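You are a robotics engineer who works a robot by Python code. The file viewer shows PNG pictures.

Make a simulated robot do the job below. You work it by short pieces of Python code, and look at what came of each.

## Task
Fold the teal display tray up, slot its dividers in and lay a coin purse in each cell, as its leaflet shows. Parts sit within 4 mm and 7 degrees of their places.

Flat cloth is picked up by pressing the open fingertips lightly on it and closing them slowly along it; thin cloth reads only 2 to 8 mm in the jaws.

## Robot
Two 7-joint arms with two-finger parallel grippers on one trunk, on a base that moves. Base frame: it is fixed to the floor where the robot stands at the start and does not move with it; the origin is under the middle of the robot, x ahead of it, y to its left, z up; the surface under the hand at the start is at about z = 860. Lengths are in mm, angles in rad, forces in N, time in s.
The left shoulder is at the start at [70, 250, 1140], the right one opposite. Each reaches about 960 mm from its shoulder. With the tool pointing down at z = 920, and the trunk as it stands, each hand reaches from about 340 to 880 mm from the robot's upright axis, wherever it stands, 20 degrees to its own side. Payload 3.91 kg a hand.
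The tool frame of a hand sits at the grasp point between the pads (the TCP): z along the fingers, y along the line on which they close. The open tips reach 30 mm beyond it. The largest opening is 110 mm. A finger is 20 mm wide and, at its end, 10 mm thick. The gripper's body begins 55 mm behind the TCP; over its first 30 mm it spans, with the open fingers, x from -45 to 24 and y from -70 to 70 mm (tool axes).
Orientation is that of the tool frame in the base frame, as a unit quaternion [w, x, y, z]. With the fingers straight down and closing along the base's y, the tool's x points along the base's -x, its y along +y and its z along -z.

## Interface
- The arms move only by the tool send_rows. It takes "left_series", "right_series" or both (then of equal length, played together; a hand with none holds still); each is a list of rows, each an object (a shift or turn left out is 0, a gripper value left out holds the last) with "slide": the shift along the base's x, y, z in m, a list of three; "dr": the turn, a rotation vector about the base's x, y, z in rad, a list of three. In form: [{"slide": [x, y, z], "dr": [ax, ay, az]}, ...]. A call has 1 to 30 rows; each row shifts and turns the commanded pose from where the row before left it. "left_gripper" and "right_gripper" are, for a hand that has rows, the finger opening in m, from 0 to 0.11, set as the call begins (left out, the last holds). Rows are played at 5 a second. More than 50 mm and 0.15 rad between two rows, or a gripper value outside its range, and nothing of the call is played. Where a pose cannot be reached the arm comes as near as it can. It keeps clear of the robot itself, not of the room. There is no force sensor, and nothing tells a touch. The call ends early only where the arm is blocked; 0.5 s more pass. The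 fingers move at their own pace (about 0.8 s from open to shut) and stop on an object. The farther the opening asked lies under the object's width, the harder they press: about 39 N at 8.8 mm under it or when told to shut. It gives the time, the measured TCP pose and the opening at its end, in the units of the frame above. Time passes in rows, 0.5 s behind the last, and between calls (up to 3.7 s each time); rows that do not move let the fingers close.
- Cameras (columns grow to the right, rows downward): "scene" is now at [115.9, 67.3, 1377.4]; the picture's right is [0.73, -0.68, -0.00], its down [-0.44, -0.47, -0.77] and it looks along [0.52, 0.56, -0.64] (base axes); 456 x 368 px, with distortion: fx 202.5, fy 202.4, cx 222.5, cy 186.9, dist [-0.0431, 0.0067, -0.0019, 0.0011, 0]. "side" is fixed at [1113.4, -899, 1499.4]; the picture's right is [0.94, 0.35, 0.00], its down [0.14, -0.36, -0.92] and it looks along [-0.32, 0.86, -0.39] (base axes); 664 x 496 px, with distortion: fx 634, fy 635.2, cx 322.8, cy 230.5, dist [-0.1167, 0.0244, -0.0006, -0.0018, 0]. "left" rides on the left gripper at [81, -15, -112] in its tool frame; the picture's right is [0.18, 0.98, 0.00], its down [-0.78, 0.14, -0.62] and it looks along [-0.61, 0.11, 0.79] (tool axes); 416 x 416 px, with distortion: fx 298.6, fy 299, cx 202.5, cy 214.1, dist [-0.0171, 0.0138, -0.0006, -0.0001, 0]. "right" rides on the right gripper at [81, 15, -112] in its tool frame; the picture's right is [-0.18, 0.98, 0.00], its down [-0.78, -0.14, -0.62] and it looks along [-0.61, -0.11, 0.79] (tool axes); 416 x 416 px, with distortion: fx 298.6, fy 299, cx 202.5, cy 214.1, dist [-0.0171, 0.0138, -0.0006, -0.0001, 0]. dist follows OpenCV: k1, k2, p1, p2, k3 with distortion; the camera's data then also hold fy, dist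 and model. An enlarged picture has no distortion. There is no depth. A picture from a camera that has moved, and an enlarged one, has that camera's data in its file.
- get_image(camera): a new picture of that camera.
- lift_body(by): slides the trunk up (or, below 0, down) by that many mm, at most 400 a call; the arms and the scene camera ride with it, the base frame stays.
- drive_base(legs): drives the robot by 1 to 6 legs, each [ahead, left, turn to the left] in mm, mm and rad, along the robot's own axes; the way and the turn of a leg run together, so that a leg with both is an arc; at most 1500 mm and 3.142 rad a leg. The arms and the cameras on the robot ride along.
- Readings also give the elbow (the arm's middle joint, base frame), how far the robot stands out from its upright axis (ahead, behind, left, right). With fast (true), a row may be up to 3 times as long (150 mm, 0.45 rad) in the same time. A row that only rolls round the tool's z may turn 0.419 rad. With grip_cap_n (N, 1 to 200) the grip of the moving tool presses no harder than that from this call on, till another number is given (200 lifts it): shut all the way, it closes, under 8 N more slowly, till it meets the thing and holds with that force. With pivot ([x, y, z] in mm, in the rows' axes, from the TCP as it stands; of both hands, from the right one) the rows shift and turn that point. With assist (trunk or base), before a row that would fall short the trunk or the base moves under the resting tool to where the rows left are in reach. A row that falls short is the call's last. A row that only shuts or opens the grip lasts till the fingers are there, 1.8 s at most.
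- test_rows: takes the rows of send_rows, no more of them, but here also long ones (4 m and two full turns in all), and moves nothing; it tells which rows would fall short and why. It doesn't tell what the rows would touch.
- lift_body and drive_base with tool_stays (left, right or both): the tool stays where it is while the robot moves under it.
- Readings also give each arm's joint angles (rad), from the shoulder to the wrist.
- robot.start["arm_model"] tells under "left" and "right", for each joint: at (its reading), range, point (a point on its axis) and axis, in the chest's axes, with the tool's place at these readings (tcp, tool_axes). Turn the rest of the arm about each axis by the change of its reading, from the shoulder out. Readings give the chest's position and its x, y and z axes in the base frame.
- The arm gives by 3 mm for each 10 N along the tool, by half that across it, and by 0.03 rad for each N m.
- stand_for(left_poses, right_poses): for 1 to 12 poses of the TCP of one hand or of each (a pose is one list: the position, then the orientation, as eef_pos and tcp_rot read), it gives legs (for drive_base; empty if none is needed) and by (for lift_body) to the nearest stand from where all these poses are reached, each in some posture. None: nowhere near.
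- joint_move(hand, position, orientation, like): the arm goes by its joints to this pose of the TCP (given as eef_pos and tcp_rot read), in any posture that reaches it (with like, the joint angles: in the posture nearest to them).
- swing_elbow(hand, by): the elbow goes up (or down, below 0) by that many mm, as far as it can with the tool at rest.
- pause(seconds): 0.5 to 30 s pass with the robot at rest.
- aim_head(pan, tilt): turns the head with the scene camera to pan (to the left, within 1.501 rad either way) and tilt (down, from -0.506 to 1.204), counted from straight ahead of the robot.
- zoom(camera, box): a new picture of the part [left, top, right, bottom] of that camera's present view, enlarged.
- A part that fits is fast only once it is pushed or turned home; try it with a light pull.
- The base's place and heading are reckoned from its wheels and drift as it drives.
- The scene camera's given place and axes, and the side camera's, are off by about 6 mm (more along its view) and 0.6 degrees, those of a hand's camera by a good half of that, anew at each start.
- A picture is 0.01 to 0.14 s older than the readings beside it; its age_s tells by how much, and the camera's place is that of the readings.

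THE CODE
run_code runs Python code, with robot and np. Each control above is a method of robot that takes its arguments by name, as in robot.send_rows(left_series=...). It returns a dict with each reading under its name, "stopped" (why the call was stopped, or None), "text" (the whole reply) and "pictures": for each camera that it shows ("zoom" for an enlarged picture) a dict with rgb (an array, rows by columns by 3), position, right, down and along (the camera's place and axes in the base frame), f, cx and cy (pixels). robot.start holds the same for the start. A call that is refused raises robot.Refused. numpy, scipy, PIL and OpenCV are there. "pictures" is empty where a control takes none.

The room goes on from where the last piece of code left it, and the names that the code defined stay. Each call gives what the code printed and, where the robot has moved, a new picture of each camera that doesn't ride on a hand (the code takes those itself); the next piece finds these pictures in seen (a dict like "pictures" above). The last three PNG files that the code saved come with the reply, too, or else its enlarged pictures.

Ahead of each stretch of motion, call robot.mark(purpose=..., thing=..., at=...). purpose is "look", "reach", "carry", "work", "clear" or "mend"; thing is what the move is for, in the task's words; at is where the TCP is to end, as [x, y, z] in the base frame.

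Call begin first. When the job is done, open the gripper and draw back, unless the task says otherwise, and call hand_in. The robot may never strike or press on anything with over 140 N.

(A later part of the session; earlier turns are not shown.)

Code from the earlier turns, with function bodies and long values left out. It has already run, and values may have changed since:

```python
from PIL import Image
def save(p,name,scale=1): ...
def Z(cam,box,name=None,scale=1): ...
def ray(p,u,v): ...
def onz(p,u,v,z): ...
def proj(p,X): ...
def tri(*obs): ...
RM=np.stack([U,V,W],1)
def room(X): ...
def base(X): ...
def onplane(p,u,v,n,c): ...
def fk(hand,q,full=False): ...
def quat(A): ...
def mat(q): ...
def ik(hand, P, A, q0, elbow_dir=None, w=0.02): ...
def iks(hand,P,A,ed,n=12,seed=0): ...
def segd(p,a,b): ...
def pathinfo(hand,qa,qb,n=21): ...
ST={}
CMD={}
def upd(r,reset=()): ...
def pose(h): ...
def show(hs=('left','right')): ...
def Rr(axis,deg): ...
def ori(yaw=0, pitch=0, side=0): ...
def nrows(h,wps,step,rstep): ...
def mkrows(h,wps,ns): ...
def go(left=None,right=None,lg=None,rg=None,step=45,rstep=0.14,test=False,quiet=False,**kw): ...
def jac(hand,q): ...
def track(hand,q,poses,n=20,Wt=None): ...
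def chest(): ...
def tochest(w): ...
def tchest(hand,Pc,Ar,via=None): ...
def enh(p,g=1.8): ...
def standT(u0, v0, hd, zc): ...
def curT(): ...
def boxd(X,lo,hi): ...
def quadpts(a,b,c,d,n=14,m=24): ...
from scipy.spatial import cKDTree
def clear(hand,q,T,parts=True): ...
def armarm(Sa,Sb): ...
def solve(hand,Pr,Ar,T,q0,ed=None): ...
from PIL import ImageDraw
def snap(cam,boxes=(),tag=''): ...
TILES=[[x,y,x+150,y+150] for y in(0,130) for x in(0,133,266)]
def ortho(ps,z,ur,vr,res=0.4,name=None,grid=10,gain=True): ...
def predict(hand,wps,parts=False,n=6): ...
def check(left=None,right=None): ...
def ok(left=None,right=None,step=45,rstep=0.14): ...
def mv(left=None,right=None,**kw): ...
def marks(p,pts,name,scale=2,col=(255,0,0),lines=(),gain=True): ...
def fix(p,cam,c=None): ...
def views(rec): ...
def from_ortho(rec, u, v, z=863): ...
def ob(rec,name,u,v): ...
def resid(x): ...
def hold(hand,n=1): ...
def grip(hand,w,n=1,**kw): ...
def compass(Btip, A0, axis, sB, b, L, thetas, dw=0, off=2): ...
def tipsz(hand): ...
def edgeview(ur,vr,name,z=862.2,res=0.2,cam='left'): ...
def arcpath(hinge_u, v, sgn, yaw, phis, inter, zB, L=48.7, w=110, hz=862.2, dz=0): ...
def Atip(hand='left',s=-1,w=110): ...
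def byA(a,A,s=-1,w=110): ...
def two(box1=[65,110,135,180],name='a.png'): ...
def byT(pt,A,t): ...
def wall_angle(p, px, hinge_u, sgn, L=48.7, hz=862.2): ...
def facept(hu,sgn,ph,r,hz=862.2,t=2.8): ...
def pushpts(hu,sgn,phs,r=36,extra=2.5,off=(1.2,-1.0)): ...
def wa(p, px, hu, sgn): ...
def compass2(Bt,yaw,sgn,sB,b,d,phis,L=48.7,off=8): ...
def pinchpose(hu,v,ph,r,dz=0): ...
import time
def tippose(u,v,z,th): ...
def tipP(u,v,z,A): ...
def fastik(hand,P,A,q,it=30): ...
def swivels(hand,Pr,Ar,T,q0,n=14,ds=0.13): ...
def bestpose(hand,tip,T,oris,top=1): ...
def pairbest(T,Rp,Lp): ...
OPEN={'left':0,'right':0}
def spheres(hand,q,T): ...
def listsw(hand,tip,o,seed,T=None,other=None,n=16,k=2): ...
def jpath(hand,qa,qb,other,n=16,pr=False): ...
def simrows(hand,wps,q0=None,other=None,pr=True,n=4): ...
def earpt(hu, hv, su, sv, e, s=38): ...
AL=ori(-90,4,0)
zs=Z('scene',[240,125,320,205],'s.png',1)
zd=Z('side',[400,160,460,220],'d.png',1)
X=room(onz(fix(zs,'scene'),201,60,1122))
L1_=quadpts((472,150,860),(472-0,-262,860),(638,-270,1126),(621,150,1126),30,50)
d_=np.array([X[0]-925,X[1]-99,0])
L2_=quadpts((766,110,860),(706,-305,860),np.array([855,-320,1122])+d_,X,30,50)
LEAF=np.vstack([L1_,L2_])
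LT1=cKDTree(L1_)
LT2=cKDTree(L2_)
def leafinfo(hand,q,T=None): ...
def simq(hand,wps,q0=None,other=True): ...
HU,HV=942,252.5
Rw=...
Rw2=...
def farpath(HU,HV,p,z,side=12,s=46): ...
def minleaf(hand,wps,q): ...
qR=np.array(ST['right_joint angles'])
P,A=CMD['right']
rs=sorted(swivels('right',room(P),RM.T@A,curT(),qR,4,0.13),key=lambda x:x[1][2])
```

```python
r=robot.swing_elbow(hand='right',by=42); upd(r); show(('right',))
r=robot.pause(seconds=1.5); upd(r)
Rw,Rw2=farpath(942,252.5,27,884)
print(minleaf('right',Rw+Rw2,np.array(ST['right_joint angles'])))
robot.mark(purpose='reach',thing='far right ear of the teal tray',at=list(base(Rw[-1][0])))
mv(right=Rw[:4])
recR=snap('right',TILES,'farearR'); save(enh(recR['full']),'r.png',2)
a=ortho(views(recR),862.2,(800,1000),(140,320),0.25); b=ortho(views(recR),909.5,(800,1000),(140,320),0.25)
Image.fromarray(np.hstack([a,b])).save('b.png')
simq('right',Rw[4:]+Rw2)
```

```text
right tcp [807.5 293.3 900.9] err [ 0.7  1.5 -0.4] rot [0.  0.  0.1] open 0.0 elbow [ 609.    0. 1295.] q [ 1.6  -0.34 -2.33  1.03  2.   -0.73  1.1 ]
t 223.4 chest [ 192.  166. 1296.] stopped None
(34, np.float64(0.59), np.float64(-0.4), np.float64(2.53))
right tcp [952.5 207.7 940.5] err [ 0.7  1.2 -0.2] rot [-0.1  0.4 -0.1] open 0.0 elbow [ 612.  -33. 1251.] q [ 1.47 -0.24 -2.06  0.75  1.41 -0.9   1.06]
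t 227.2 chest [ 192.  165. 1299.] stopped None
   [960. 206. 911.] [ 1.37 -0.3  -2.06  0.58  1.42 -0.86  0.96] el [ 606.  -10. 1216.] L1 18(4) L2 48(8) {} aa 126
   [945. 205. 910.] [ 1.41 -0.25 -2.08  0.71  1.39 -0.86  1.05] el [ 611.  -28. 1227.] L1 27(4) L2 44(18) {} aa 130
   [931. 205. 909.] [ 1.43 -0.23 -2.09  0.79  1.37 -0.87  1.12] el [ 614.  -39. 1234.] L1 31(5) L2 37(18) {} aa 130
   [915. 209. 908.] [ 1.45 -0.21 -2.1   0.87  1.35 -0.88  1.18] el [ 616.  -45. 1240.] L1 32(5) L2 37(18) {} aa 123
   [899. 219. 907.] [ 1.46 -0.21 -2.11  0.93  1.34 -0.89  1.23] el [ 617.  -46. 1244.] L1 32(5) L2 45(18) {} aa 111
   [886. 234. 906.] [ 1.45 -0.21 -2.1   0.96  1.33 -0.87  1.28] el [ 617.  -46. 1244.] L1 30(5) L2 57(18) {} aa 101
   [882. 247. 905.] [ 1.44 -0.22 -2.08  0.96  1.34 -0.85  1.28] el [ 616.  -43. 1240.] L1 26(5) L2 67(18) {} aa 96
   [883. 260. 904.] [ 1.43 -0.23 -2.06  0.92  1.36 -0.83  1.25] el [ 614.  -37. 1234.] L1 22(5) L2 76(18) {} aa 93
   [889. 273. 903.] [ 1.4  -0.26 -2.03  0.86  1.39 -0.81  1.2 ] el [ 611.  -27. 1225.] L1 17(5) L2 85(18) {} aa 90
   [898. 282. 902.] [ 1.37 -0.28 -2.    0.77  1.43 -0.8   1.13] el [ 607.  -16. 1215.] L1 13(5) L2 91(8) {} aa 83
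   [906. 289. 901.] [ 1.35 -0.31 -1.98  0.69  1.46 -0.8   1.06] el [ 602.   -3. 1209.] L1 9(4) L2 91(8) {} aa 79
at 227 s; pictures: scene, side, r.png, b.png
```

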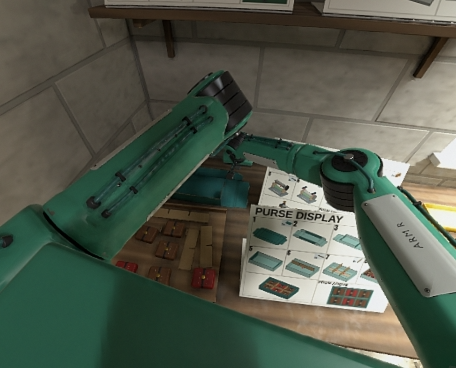

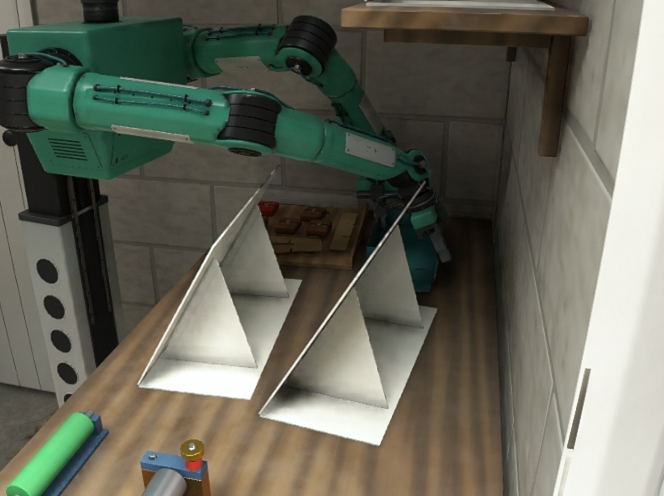

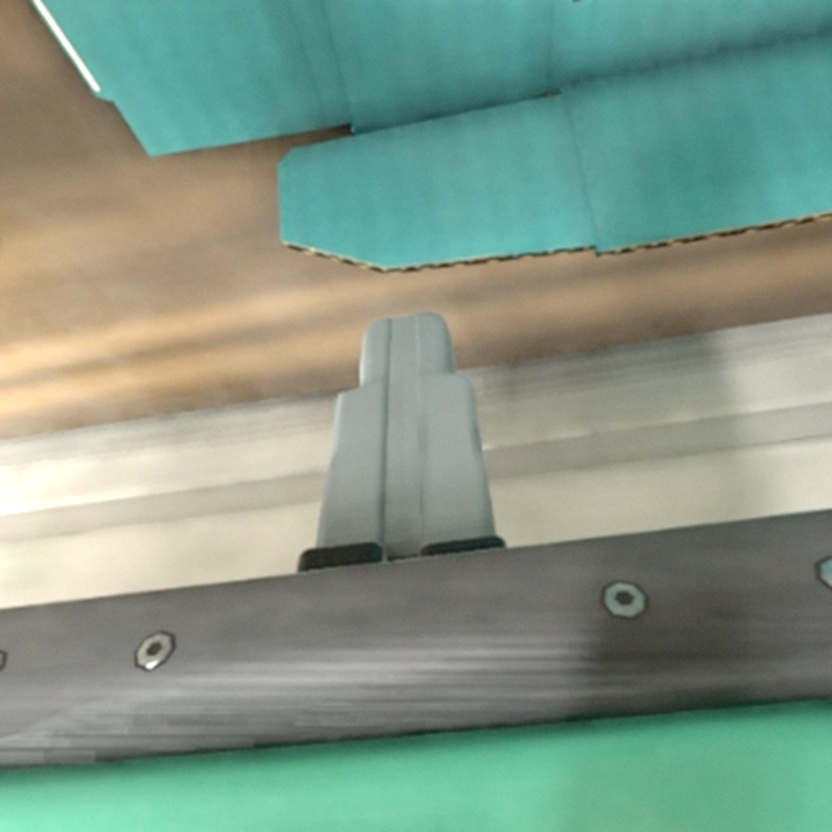

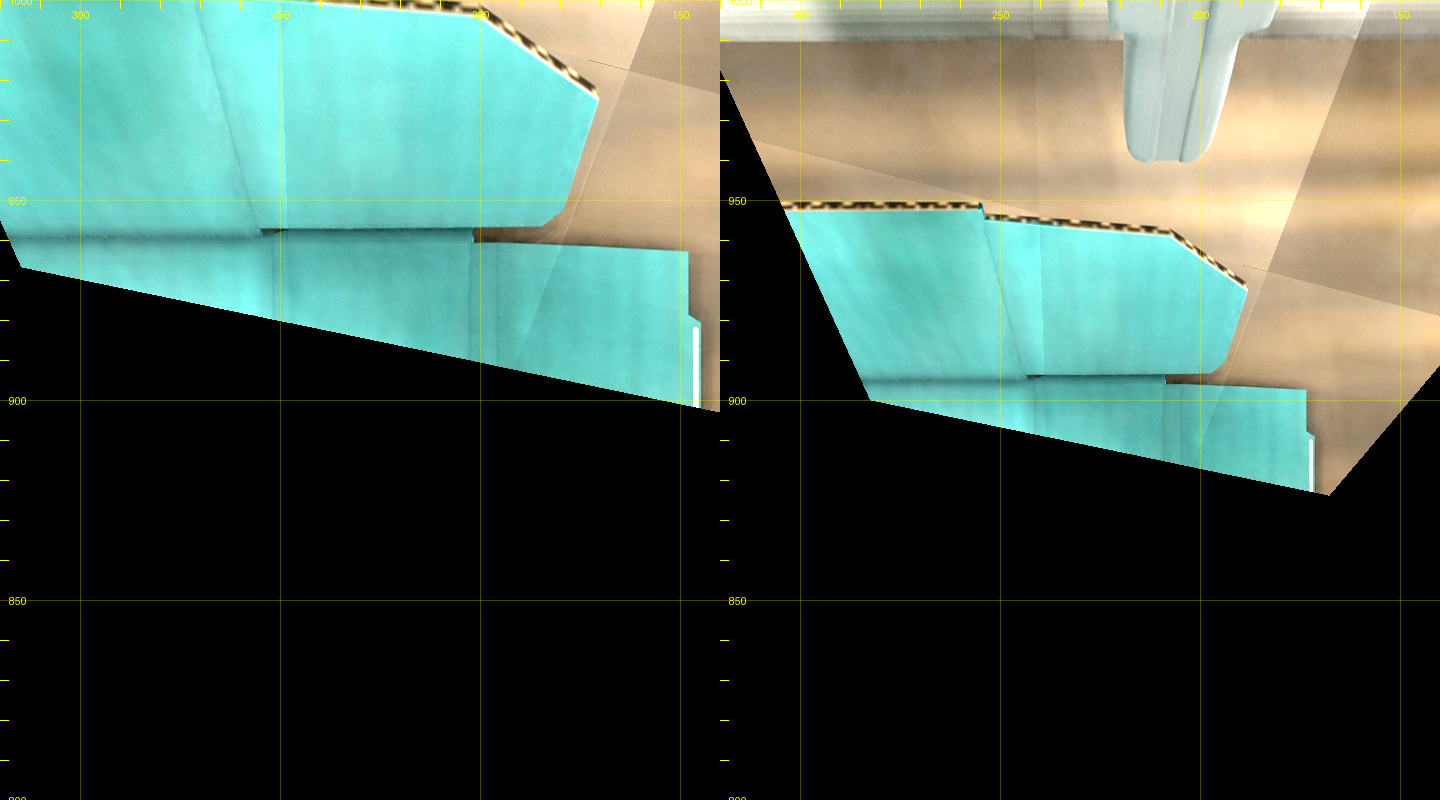

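```python
def atq3(hand,wp,T,seed,q3):
    rs=swivels(hand,wp[0],wp[1],T,seed,8,0.1)
    if not rs: return None
    return min(rs,key=lambda x:abs(x[1][2]-q3))
qL=np.array(ST['left_joint angles']); qR=np.array(ST['right_joint angles']); PL=(room(CMD['left'][0]),RM.T@CMD['left'][1])
Rw,Rw2=farpath(942.5,254.5,24,884)
keys=[Rw[-1],Rw2[4],Rw2[-1],tipP(850,272,885,ori(0,10,0))]
for st in [(186,164,-7.8,1300),(186,164,-7.8,1350),(186,164,-3.5,1300),(186,164,-3.5,1350),(186,164,-3.5,1390),(186,195,-7.8,1340),(186,180,-4.5,1350)]:
    T=standT(st[0],st[1],np.radians(st[2]),st[3]); l=swivels('left',*PL,T,qL,8,0.1); lb=[x for x in l if x[4]>0.01]
    out=[]
    for k in keys:
        x=atq3('right',k,T,qR,-2.05); out.append(None if x is None else (round(x[3]['leaf']),round(x[1][1],2),round(x[1][3],2),round(min(armarm(x[2],b[2]) for b in lb)) if lb else None))
    print(st,out,'left',l[0][1].round(2),round(l[0][4],2),round(l[0][3]['shelf']))
```

```text
(186, 164, -7.8, 1300) [(13, np.float64(-0.34), np.float64(0.47), 86), (23, np.float64(-0.21), np.float64(0.92), 87), (12, np.float64(-0.34), np.float64(0.67), 74), (34, np.float64(-0.32), np.float64(0.82), 45)] left [ 1.75 -0.28  2.44  1.72  1.56  0.72  0.33] 0.12 76
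(186, 164, -7.8, 1350) [None, (27, np.float64(-0.25), np.float64(0.8), 79), (9, np.float64(-0.4), np.float64(0.48), 59), (33, np.float64(-0.35), np.float64(0.7), 44)] left [ 1.63 -0.29  2.42  1.64  1.66  0.72  0.31] 0.12 72
(186, 164, -3.5, 1300) [(29, np.float64(-0.19), np.float64(0.68), 137), (39, np.float64(-0.1), np.float64(1.03), 103), (31, np.float64(-0.22), np.float64(0.81), 77), (49, np.float64(-0.21), np.float64(0.94), 60)] left [ 1.78 -0.32  2.51  1.66  1.46  0.67  0.41] 0.05 88
(186, 164, -3.5, 1350) [(38, np.float64(-0.25), np.float64(0.5), 119), (43, np.float64(-0.14), np.float64(0.92), 103), (27, np.float64(-0.25), np.float64(0.67), 77), (48, np.float64(-0.23), np.float64(0.83), 60)] left [ 1.66 -0.32  2.48  1.58  1.55  0.67  0.39] 0.08 83
(186, 164, -3.5, 1390) [(25, np.float64(-0.39), np.float64(0.15), 83), (39, np.float64(-0.16), np.float64(0.81), 104), (23, np.float64(-0.31), np.float64(0.5), 77), (50, np.float64(-0.27), np.float64(0.72), 61)] left [ 1.58 -0.29  2.49  1.5   1.58  0.63  0.39] 0.07 77
(186, 195, -7.8, 1340) [(28, np.float64(-0.3), np.float64(0.46), 110), (33, np.float64(-0.16), np.float64(0.92), 102), (22, np.float64(-0.29), np.float64(0.67), 77), (40, np.float64(-0.26), np.float64(0.84), 59)] left [ 1.69 -0.31  2.49  1.67  1.61  0.66  0.36] 0.08 75
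(186, 180, -4.5, 1350) [(39, np.float64(-0.24), np.float64(0.53), 135), (43, np.float64(-0.13), np.float64(0.94), 110), (28, np.float64(-0.24), np.float64(0.7), 77), (49, np.float64(-0.22), np.float64(0.86), 66)] left [ 1.66 -0.33  2.49  1.6   1.57  0.66  0.4 ] 0.07 83
at 227 s; pictures: none, as the robot has not moved
```

```python
robot.mark(purpose='reach',thing='far right ear of the teal tray',at=list(base(Rw[-1][0])))
r=robot.drive_base(legs=[[0,0,0.072]],tool_stays='both'); upd(r); print(r['text'][:300]); show()
simq('right',Rw[4:]+Rw2)
recR=snap('right',TILES,'farearR')
a=ortho(views(recR),862.2,(860,1000),(140,320),0.25); b=ortho(views(recR),909.5,(860,1000),(140,320),0.25)
Image.fromarray(np.hstack([a,b])).save('b.png')
```

```text
time_s: 228.5
left_eef_pos: [711.3, 581.2, 897.2]
left_tcp_rot: [0.021, 0.655, 0.755, 0.026]
left_opening: 2.2
left_joint angles: [1.735, -0.403, 2.395, 1.689, 1.566, 0.775, 0.389]
left_elbow: [592.0, 328.9, 1346.7]
right_eef_pos: [913.1, 341.5, 940.7]
right_tcp_rot: [0.234, -0.071, 0.97, 0.017]
rig
left tcp [786.9 473.9 897.2] err [ 0.5 -0.1  0.3] rot [ 0.1  0.2 -0.1] open 2.2 elbow [ 633.  241. 1347.] q [ 1.74 -0.4   2.4   1.69  1.57  0.78  0.39]
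right tcp [952.4 207.9 940.7] err [ 0.6  1.4 -0. ] rot [-0.  -0.1  0.2] open 0.0 elbow [ 635.  -48. 1261.] q [ 1.5  -0.12 -2.06  0.89  1.35 -0.91  1.16]
t 228.5 chest [ 192.  165. 1299.] stopped None
   [960. 208. 911.] [ 1.4  -0.19 -2.03  0.68  1.43 -0.91  0.99] el [ 629.  -23. 1224.] L1 26(3) L2 42(8) {} aa 137
   [945. 207. 911.] [ 1.43 -0.15 -2.05  0.79  1.4  -0.91  1.07] el [ 633.  -38. 1233.] L1 35(3) L2 47(8) {} aa 141
   [931. 207. 910.] [ 1.44 -0.13 -2.07  0.87  1.37 -0.91  1.14] el [ 635.  -48. 1239.] L1 41(3) L2 40(18) {} aa 138
   [916. 211. 909.] [ 1.46 -0.11 -2.08  0.94  1.35 -0.91  1.2 ] el [ 637.  -53. 1245.] L1 46(5) L2 40(18) {} aa 128
   [900. 221. 908.] [ 1.47 -0.11 -2.08  1.    1.33 -0.92  1.26] el [ 637.  -54. 1248.] L1 45(5) L2 47(18) {} aa 115
   [887. 236. 906.] [ 1.47 -0.11 -2.08  1.04  1.32 -0.89  1.31] el [ 637.  -53. 1248.] L1 42(5) L2 59(18) {} aa 104
   [883. 249. 905.] [ 1.45 -0.12 -2.06  1.03  1.32 -0.87  1.33] el [ 636.  -50. 1244.] L1 38(5) L2 68(18) {} aa 99
   [884. 262. 904.] [ 1.44 -0.13 -2.05  1.01  1.33 -0.85  1.32] el [ 635.  -45. 1238.] L1 35(5) L2 77(18) {} aa 96
   [889. 275. 903.] [ 1.42 -0.15 -2.03  0.95  1.35 -0.82  1.28] el [ 632.  -36. 1230.] L1 31(5) L2 87(18) {} aa 88
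   [898. 284. 902.] [ 1.39 -0.18 -2.    0.89  1.38 -0.8   1.23] el [ 629.  -27. 1222.] L1 24(3) L2 88(8) {} aa 81
   [906. 291. 901.] [ 1.38 -0.2  -1.98  0.82  1.4  -0.8   1.17] el [ 626.  -17. 1216.] L1 18(3) L2 87(8) {} aa 77
at 229 s; pictures: scene, side, b.png
```

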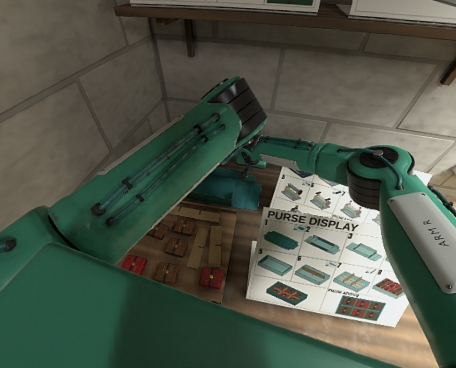

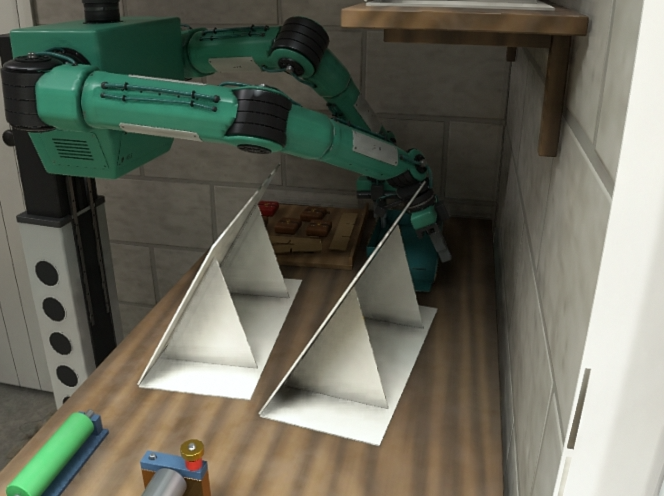

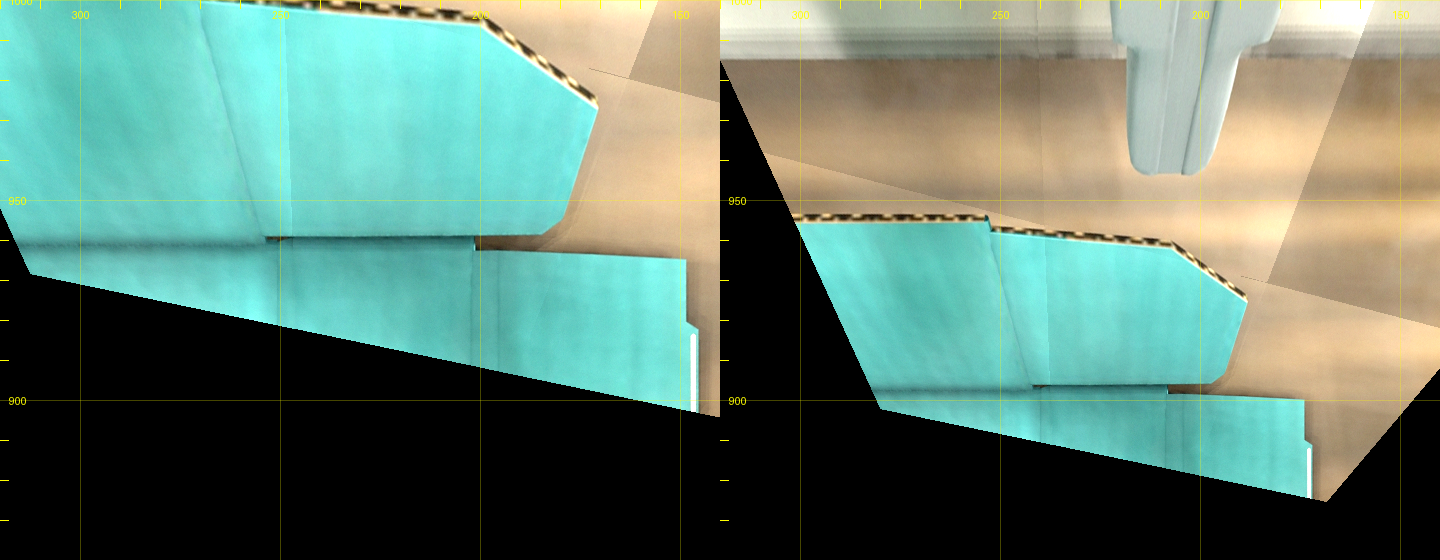

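```python
Rw,Rw2=farpath(941.5,253,26,884,side=10)
Rw2[-1]=tipP(918.5,295,875,ori(0,23,10))
print(minleaf('right',Rw[4:]+Rw2,np.array(ST['right_joint angles'])))
robot.mark(purpose='work',thing='far right ear of the teal tray',at=list(base(Rw2[-1][0])))
mv(right=Rw[4:]+Rw2); show(('left',)); print(leafinfo('right',np.array(ST['right_joint angles'])))
recR=snap('right',TILES,'farearR'); save(enh(recR['full']),'r.png',2)
b=ortho(views(recR),862.2,(780,980),(200,380),0.25,'b.png')
zd=Z('side',[340,150,470,290],'d.png',1.5)
```

```text
(21, np.float64(0.73), np.float64(-0.22), np.float64(2.1))
right tcp [907.5 292.1 904.3] err [0.7 1.8 2.1] rot [-0.1  0.  -0.1] open 0.0 elbow [ 624.  -12. 1220.] q [ 1.39 -0.21 -1.99  0.83  1.35 -0.83  1.21]
t 231.9 chest [ 192.  165. 1299.] stopped None
left tcp [785.2 473.9 896.9] err [-1.3 -0.1 -0. ] rot [0.1 0.2 0.1] open 2.2 elbow [ 633.  241. 1347.] q [ 1.73 -0.4   2.4   1.69  1.57  0.77  0.39]
t 231.9 chest [ 192.  165. 1299.] stopped None
L1 22(3) L2 96(8)
at 232 s; pictures: scene, side, r.png, b.png, d.png
```

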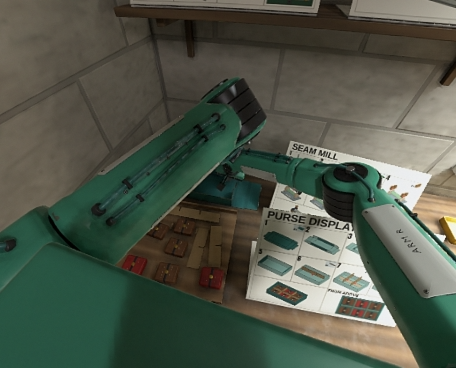

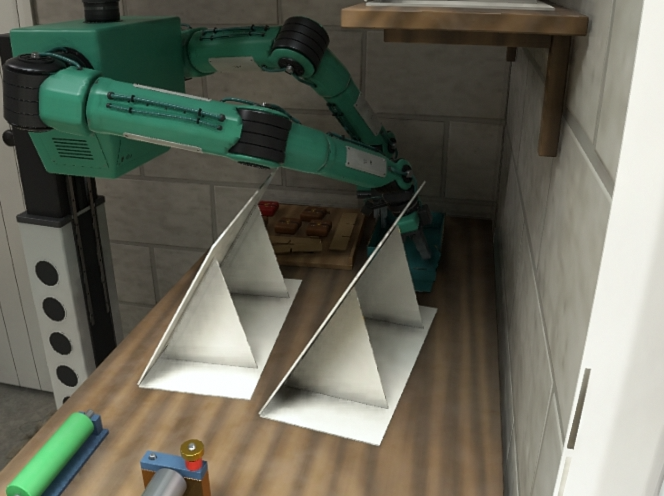

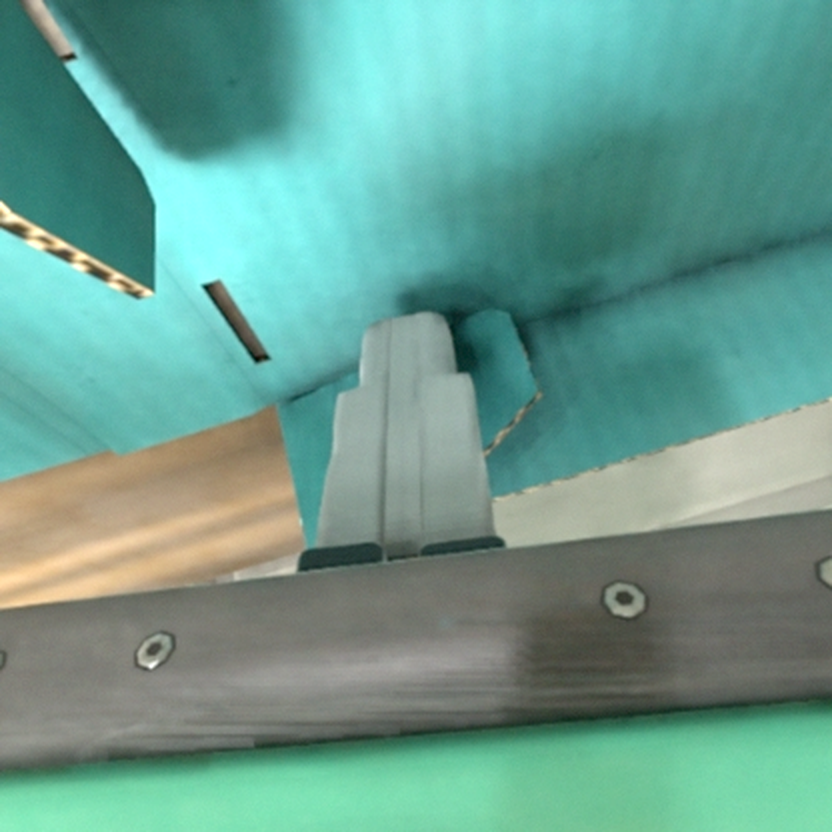

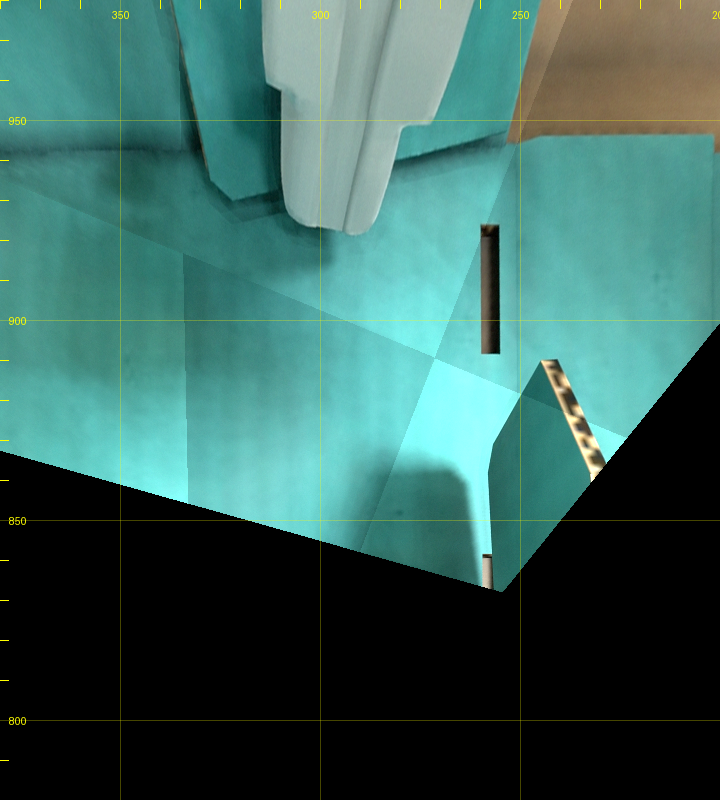

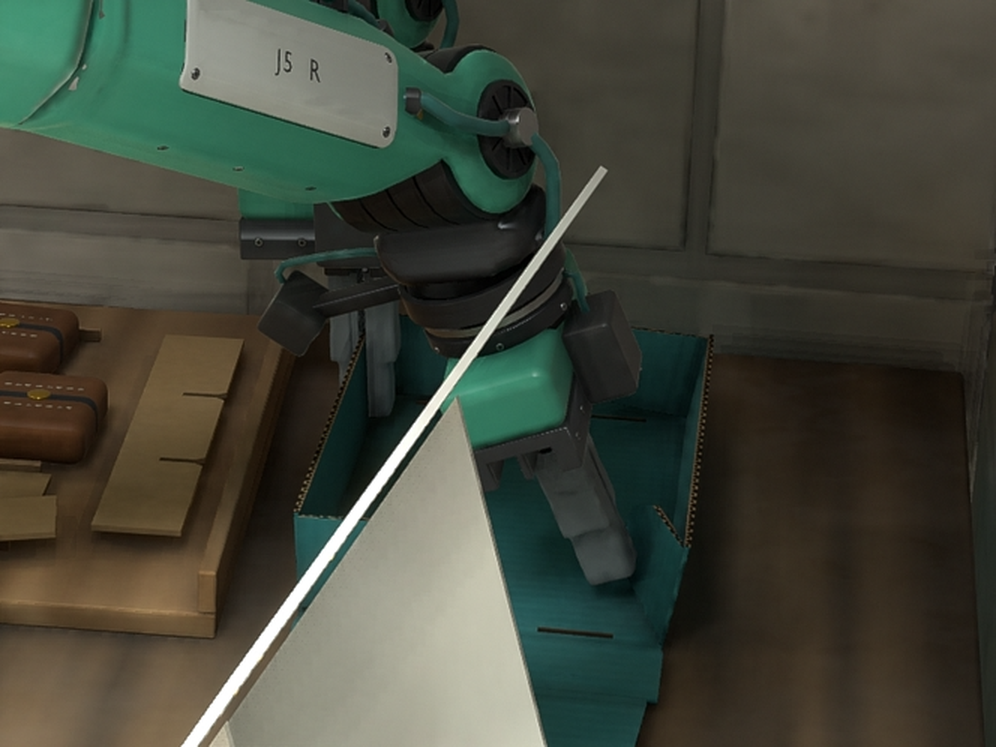

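```python
r=robot.pause(seconds=2); upd(r)
WO=70
AO=ori(0,3,-13)
Rw=[tipP(902,283,889,ori(0,21,9)),tipP(885,258,924,ori(0,17,4))]
Rw2=[tipP(825,190,925,ori(0,7,-9)),byA((806,140,885),AO,-1,WO),byA((806,140,864.5),AO,-1,WO)+(12,)]
Lw=[tipP(788.5,474,867,AL),tipP(788.5,474,872,AL),tipP(788.5,474,877,AL)]
OPEN['right']=WO
simq('right',Rw+Rw2); print(ok(left=Lw,right=Rw2))
robot.mark(purpose='reach',thing='right end flap of the teal tray',at=list(base(Rw2[-1][0])))
mv(right=Rw,quiet=True)
mv(left=Lw,right=Rw2,rg=WO)
recR=snap('right',TILES,'flapedge'); save(enh(recR['full']),'r.png',2)
b=ortho(views(recR),872,(760,900),(110,290),0.2,'b.png')
print(tipsz('right'))
```

```text
[891. 279. 917.] [ 1.42 -0.16 -1.98  0.93  1.37 -0.88  1.23] el [ 632.  -34. 1233.] L1 34(3) L2 92(18) {} aa 83
   [876. 256. 953.] [ 1.5  -0.12 -1.96  1.04  1.44 -1.02  1.21] el [ 638.  -52. 1264.] L1 65(5) L2 80(17) {} aa 72
   [821. 195. 954.] [ 1.56 -0.05 -2.01  1.2   1.54 -1.26  1.21] el [ 641.  -79. 1285.] L1 74(6) L2 36(11) {} aa 73
   [804. 181. 906.] [ 1.49 -0.07 -2.06  1.14  1.55 -1.29  1.19] el [ 639.  -69. 1256.] L1 46(5) L2 22(23) {} aa 92
   [804. 181. 886.] [ 1.45 -0.09 -2.07  1.11  1.54 -1.27  1.18] el [ 637.  -64. 1243.] L1 33(5) L2 25(11) {} aa 103
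True
left tcp [784.2 473.2 907. ] err [-2.2 -0.8  0.1] rot [ 1.4  0.1 -0. ] open 2.2 elbow [ 627.  234. 1348.] q [ 1.74 -0.42  2.38  1.7   1.55  0.77  0.41]
right tcp [804.4 183.1 900.4] err [-0.   2.3 14.6] rot [ 1.4 -0.1  0.2] open 68.4 elbow [ 637.  -74. 1254.] q [ 1.48 -0.07 -2.06  1.15  1.55 -1.26  1.19]
t 237.4 chest [ 188.  164. 1299.] stopped None
[array([806.12, 143.6 , 877.94]), array([805.95, 210.6 , 864.17])]
at 237 s; pictures: scene, side, r.png, b.png
```

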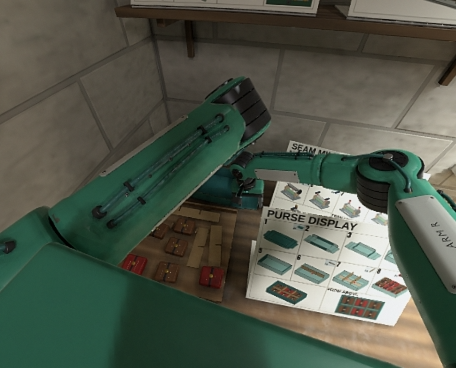

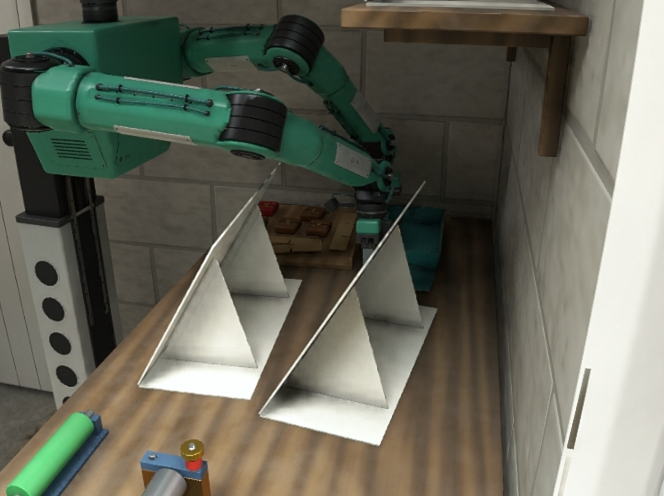

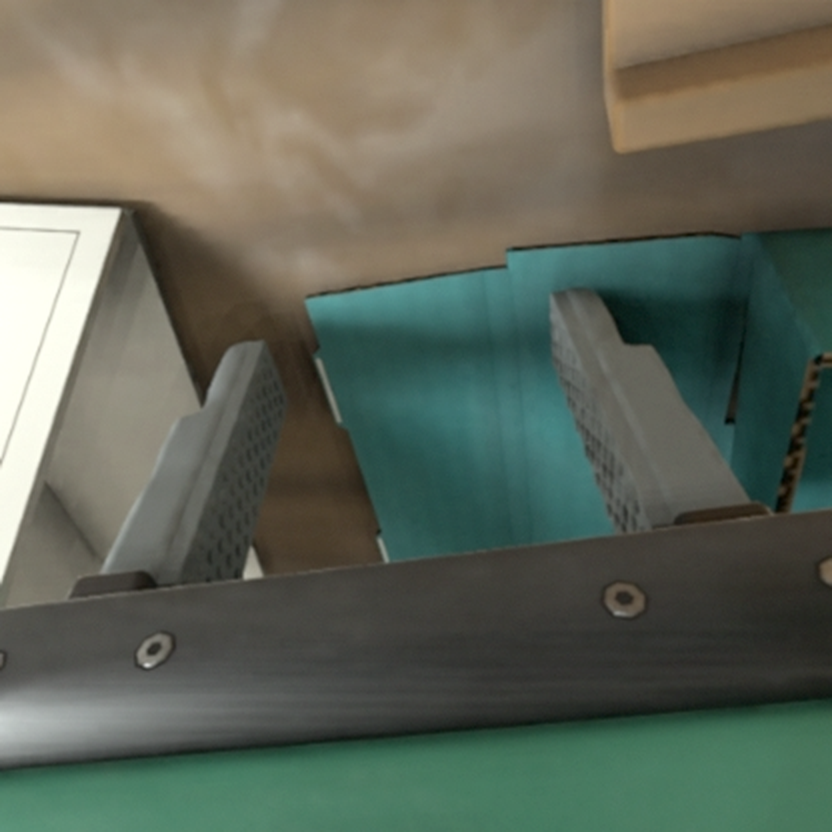

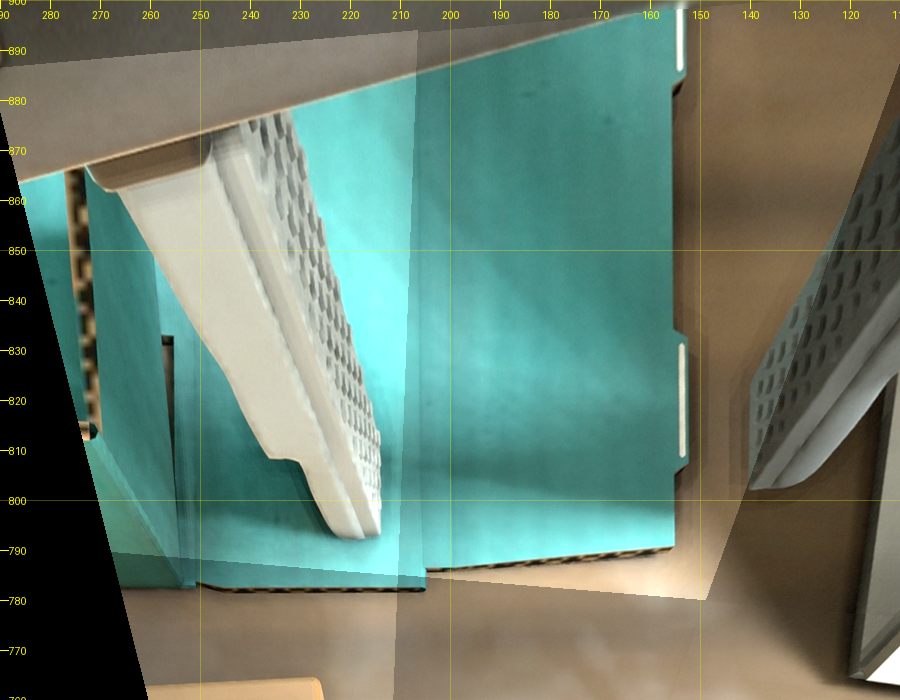

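```python
import math
L0,L1s,L2s,TK=48.5,7.0,48.5,1.4
def chain(th):
    p=[(0.0,0.0)]; a=0; ds=[]
    for t,L in zip(th,(L0,L1s,L2s)):
        a+=t; d=(-math.cos(a),math.sin(a)); ds.append(d); p.append((p[-1][0]+L*d[0],p[-1][1]+L*d[1]))
    return p,ds
FP=[(0,85),(0,0),(3,0),(6.5,0),(9,1.2),(10,4),(10,22),(14,22),(14,85)]  # (distance behind the pad, height above the tip)
def fingers(xI,zI,tau,w):
    t=math.radians(tau); y=(math.cos(t),math.sin(t)); up=(-math.sin(t),math.cos(t))
    I=[(xI+a*y[0]+s*up[0],zI+a*y[1]+s*up[1]) for a,s in FP]
    O=[(xI-(w+a)*y[0]+s*up[0],zI-(w+a)*y[1]+s*up[1]) for a,s in FP]
    return I,O
def inside(pt,poly):
    c=False; best=(1e9,None,None)
    for i in range(len(poly)):
        a,b=poly[i],poly[(i+1)%len(poly)]
        if (a[1]>pt[1])!=(b[1]>pt[1]) and pt[0]<a[0]+(pt[1]-a[1])*(b[0]-a[0])/(b[1]-a[1]): c=not c
    if not c: return None
    for i in range(len(poly)-1):
        a,b=poly[i],poly[i+1]; ex,ez=b[0]-a[0],b[1]-a[1]; s=max(0,min(1,((pt[0]-a[0])*ex+(pt[1]-a[1])*ez)/(ex*ex+ez*ez)))
        dx,dz=a[0]+s*ex-pt[0],a[1]+s*ez-pt[1]; d=math.hypot(dx,dz)
        if d<best[0]: best=(d,(dx/(d+1e-9),dz/(d+1e-9)),i)
    return best
def sim2d(path,mu=0.45,mup=1.1,th0=(0,0,0),mx0=(0,0,0),steps=4,K=8.0,bench=None,k=316.0,fset=0.5,name=None,pr=False):
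    from scipy.optimize import minimize
    th=np.radians(np.array(th0,float)); mx=np.radians(np.array(mx0,float)); fr={}; out=[]; prev=None; frames=[]
    pts=[]
    for a,b in zip(path[:-1],path[1:]):
        a,b=np.array(a,float),np.array(b,float); n=int(max(abs(b-a)[:4].max(),1)*steps)
        pts+=[(a+(b-a)*(i+1)/n,i==n-1) for i in range(n)]
    for (st,key) in pts:
        F=fingers(*st[:4]); zb=-st[4] if len(st)>4 else 0
        for it in range(25):
            p,ds=chain(th); H=np.eye(3)*k; G=-k*(th-fset*mx); cs=[]
            if th[0]>math.pi/2: G[0]-=2e4*(th[0]-math.pi/2); H[0,0]+=2e4
            for j in range(3):
                d=ds[j]; nn=(-d[1],d[0]); L=(L0,L1s,L2s)[j]   # nn: outer side
                for sg in(1,-1):
                    for e in((1,) if j==0 else (0,1)):
                        c=(p[j+e][0]+sg*TK*nn[0],p[j+e][1]+sg*TK*nn[1])
                        if c[0]<0 and c[1]<zb-TK: cs.append((('b',j,sg,e),j,c,(0,1),zb-TK-c[1],0,None))
                        if j==2 and e==1 and c[0]>9.4 and c[1]<TK: cs.append((('f',sg),j,c,(0,1),TK-c[1],0.3,None))
                        for fi in(0,1):
                            r_=inside(c,F[fi])
                            if r_: cs.append((('v',j,sg,e,fi),j,c,r_[1],r_[0],mup if r_[2]==0 else mu,(fi,r_[2])))
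                obs=[((fi,vi),F[fi][vi],mup if vi==1 else mu) for fi in(0,1) for vi in(1,2,3,4,5,7)]+([((2,0),(1.6,45.5),0.3),((2,1),(4.4,45.5),0.3)] if j==2 else [])
                for id_,v,m in obs:
                    s=(v[0]-p[j][0])*d[0]+(v[1]-p[j][1])*d[1]; h=(v[0]-p[j][0])*nn[0]+(v[1]-p[j][1])*nn[1]
                    if id_[0]==2: h=-h
                    if 0<s<L and -3<h<TK and (TK-h)<L-s+0.3:
                        sg=1 if id_[0]==2 else -1; cs.append((('s',j)+id_,j,v,(sg*nn[0],sg*nn[1]),TK-h,m,id_ if id_[0]<2 else None))
            tot=[0,0]; newfr={}
            for id_,j,c,n_,pen,m,fid in cs:
                J=np.array([[(c[1]-p[i][1]),-(c[0]-p[i][0])] if i<=j else [0,0] for i in range(3)])
                jn=J@n_; t_=(-n_[1],n_[0]); jt=J@t_; N=K*pen; G+=jn*N; H+=K*np.outer(jn,jn); ft=0
                if m>0 and prev is not None:
                    mvf=0 if fid is None else (F[fid[0]][fid[1]][0]-prev[1][fid[0]][fid[1]][0])*t_[0]+(F[fid[0]][fid[1]][1]-prev[1][fid[0]][fid[1]][1])*t_[1]
                    ft=fr.get(id_,0)-K*(jt@(th-prev[0])-mvf)
                    if abs(ft)>m*N: H+=0.3*K*np.outer(jt,jt); ft=math.copysign(m*N,ft)
                    else: H+=K*np.outer(jt,jt)
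                    G+=jt*ft; newfr[id_]=ft
                if fid: tot[fid[0]]+=N
            dth=np.linalg.solve(H,G); dth*=min(1,0.004/max(np.abs(dth).max(),1e-9)); th=th+dth
            if np.abs(dth).max()<2e-5: break
        fr=newfr; mx=np.maximum(mx,th); prev=(th.copy(),F)
        if key:
            out.append((np.degrees(th).round(),np.round(tot,1))); frames.append((th.copy(),F,zb))
            if pr: print(st.round(1),out[-1])
    if name:
        im=Image.new('RGB',(5*330,((len(frames)+4)//5)*300),'white'); d=ImageDraw.Draw(im)
        for i,(t,F,zb) in enumerate(frames):
            f=lambda q:((i%5)*330+220+q[0]*1.6,(i//5)*300+260-q[1]*1.6)
            d.line([f(q) for q in [(60,0)]+chain(t)[0]],fill='teal',width=4); d.line([f((3,2)),f((3,45.5))],fill='blue',width=3)
            for q in F: d.polygon([f(x) for x in q],outline='black')
            d.text(((i%5)*330+5,(i//5)*300+5),str(np.degrees(t).round()),fill='red')
        im.save(name)
    return out,np.degrees(mx)
# frictionless natural curl under a horizontal force at the edge
def natural(t0,psi=0):
    from scipy.optimize import fsolve
    def f(x):
        th=(math.radians(t0),x[0],x[1]); p,_=chain(th); e=p[3]; m=[(e[1]-q[1])*math.cos(psi)-(e[0]-q[0])*math.sin(psi) for q in p[:3]]
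        return [x[0]-th[0]*m[1]/m[0],x[1]-th[0]*m[2]/m[0]]
    x=fsolve(f,[math.radians(t0)*0.5]*2); return np.degrees(x).round(),np.round(chain((math.radians(t0),*x))[0][3],1)
for t0 in (4,8,14,20,28,36,44,52): print(t0,natural(t0))
```

```text
4 (array([3., 3.]), array([-103.2,   12.2]))
8 (array([6., 5.]), array([-100.7,   24.2]))
14 (array([10.,  9.]), array([-94.1,  41. ]))
20 (array([14., 13.]), array([-84.6,  55.8]))
28 (array([19., 17.]), array([-68.7,  71.6]))
36 (array([24., 21.]), array([-50.8,  82.4]))
44 (array([27., 24.]), array([-32.7,  88.6]))
52 (array([30., 26.]), array([-15.5,  91.2]))
at 237 s; pictures: none, as the robot has not moved
```

```python
PA=[(-116,-15,8,0,65),(-108.5,-15,8,0,65),(-107.5,-3,8,0,65),(-105,9,8,0,60),(-98,25,9,0,45),(-88,40,10,0,30),(-72,55,12,0,10),(-54,65,14,0,0),(-34,70,16,40,0),(-12,70,18,40,0),(10,66,20,40,0),(26,59,20,40,0),(34,51,20,40,0),(34,42,16,38,0),(32,30,10,35,0),(22,23,5,24,0),(8,20,0,9.5,0)]
t0=time.time()
for mu in (0.2,0.45,1.0):
    o,mx=sim2d(PA,mu,steps=2,name='sim%d.png'%(mu*100)); print(mu,[ (tuple(int(v) for v in a),tuple(float(v) for v in b)) for a,b in o],time.time()-t0)
```

```text
0.2 [((14, -14, -14), (8.5, 0.0)), ((22, -14, -15), (8.9, 0.0)), ((24, -4, -6), (37.4, 0.0)), ((24, 6, 4), (37.6, 0.0)), ((25, 13, 12), (0.6, 0.0)), ((32, 19, 16), (0.9, 0.0)), ((41, 23, 19), (1.6, 0.0)), ((50, 30, 25), (2.3, 0.0)), ((62, 37, 30), (2.7, 0.0)), ((63, 49, 42), (2.9, 0.0)), ((77, 50, 45), (3.8, 6.4)), ((85, 51, 49), (4.2, 9.7)), ((86, 57, 57), (4.7, 9.1)), ((88, 73, 58), (4.5, 0.0)), ((86, 75, 76), (6.4, 11.9)), ((89, 75, 102), (9.4, 13.3))] 2.469212293624878
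0.45 [((14, -14, -14), (8.5, 0.0)), ((22, -14, -15), (8.9, 0.0)), ((29, -15, -16), (9.2, 0.0)), ((33, -6, -7), (12.3, 0.0)), ((28, 11, 10), (1.7, 0.0)), ((35, 16, 14), (0.7, 0.0)), ((43, 21, 17), (1.5, 0.0)), ((51, 29, 24), (2.2, 0.0)), ((62, 36, 30), (2.7, 0.0)), ((78, 40, 32), (3.1, 0.0)), ((90, 45, 32), (3.9, 0.0)), ((90, 55, 40), (3.8, 0.0)), ((90, 64, 47), (4.4, 0.0)), ((90, 74, 56), (4.7, 0.0)), ((86, 79, 72), (6.1, 9.5)), ((89, 76, 101), (9.3, 13.1))] 4.252781391143799
1.0 [((14, -14, -14), (8.5, 0.0)), ((22, -14, -15), (8.9, 0.0)), ((29, -15, -16), (9.2, 0.0)), ((41, -17, -18), (9.3, 0.0)), ((54, -18, -20), (8.9, 0.0)), ((59, -8, -10), (12.4, 0.0)), ((73, -11, -14), (14.6, 0.0)), ((90, -16, -20), (15.9, 0.0)), ((78, 19, 13), (1.8, 0.0)), ((90, 28, 19), (2.6, 0.0)), ((90, 45, 32), (3.9, 0.0)), ((90, 55, 40), (3.9, 0.0)), ((90, 64, 47), (4.4, 0.0)), ((90, 74, 56), (4.7, 0.0)), ((86, 81, 70), (6.0, 8.0)), ((89, 77, 101), (9.3, 12.9))] 6.348109245300293
at 237 s; pictures: sim20.png, sim45.png, sim100.png
```

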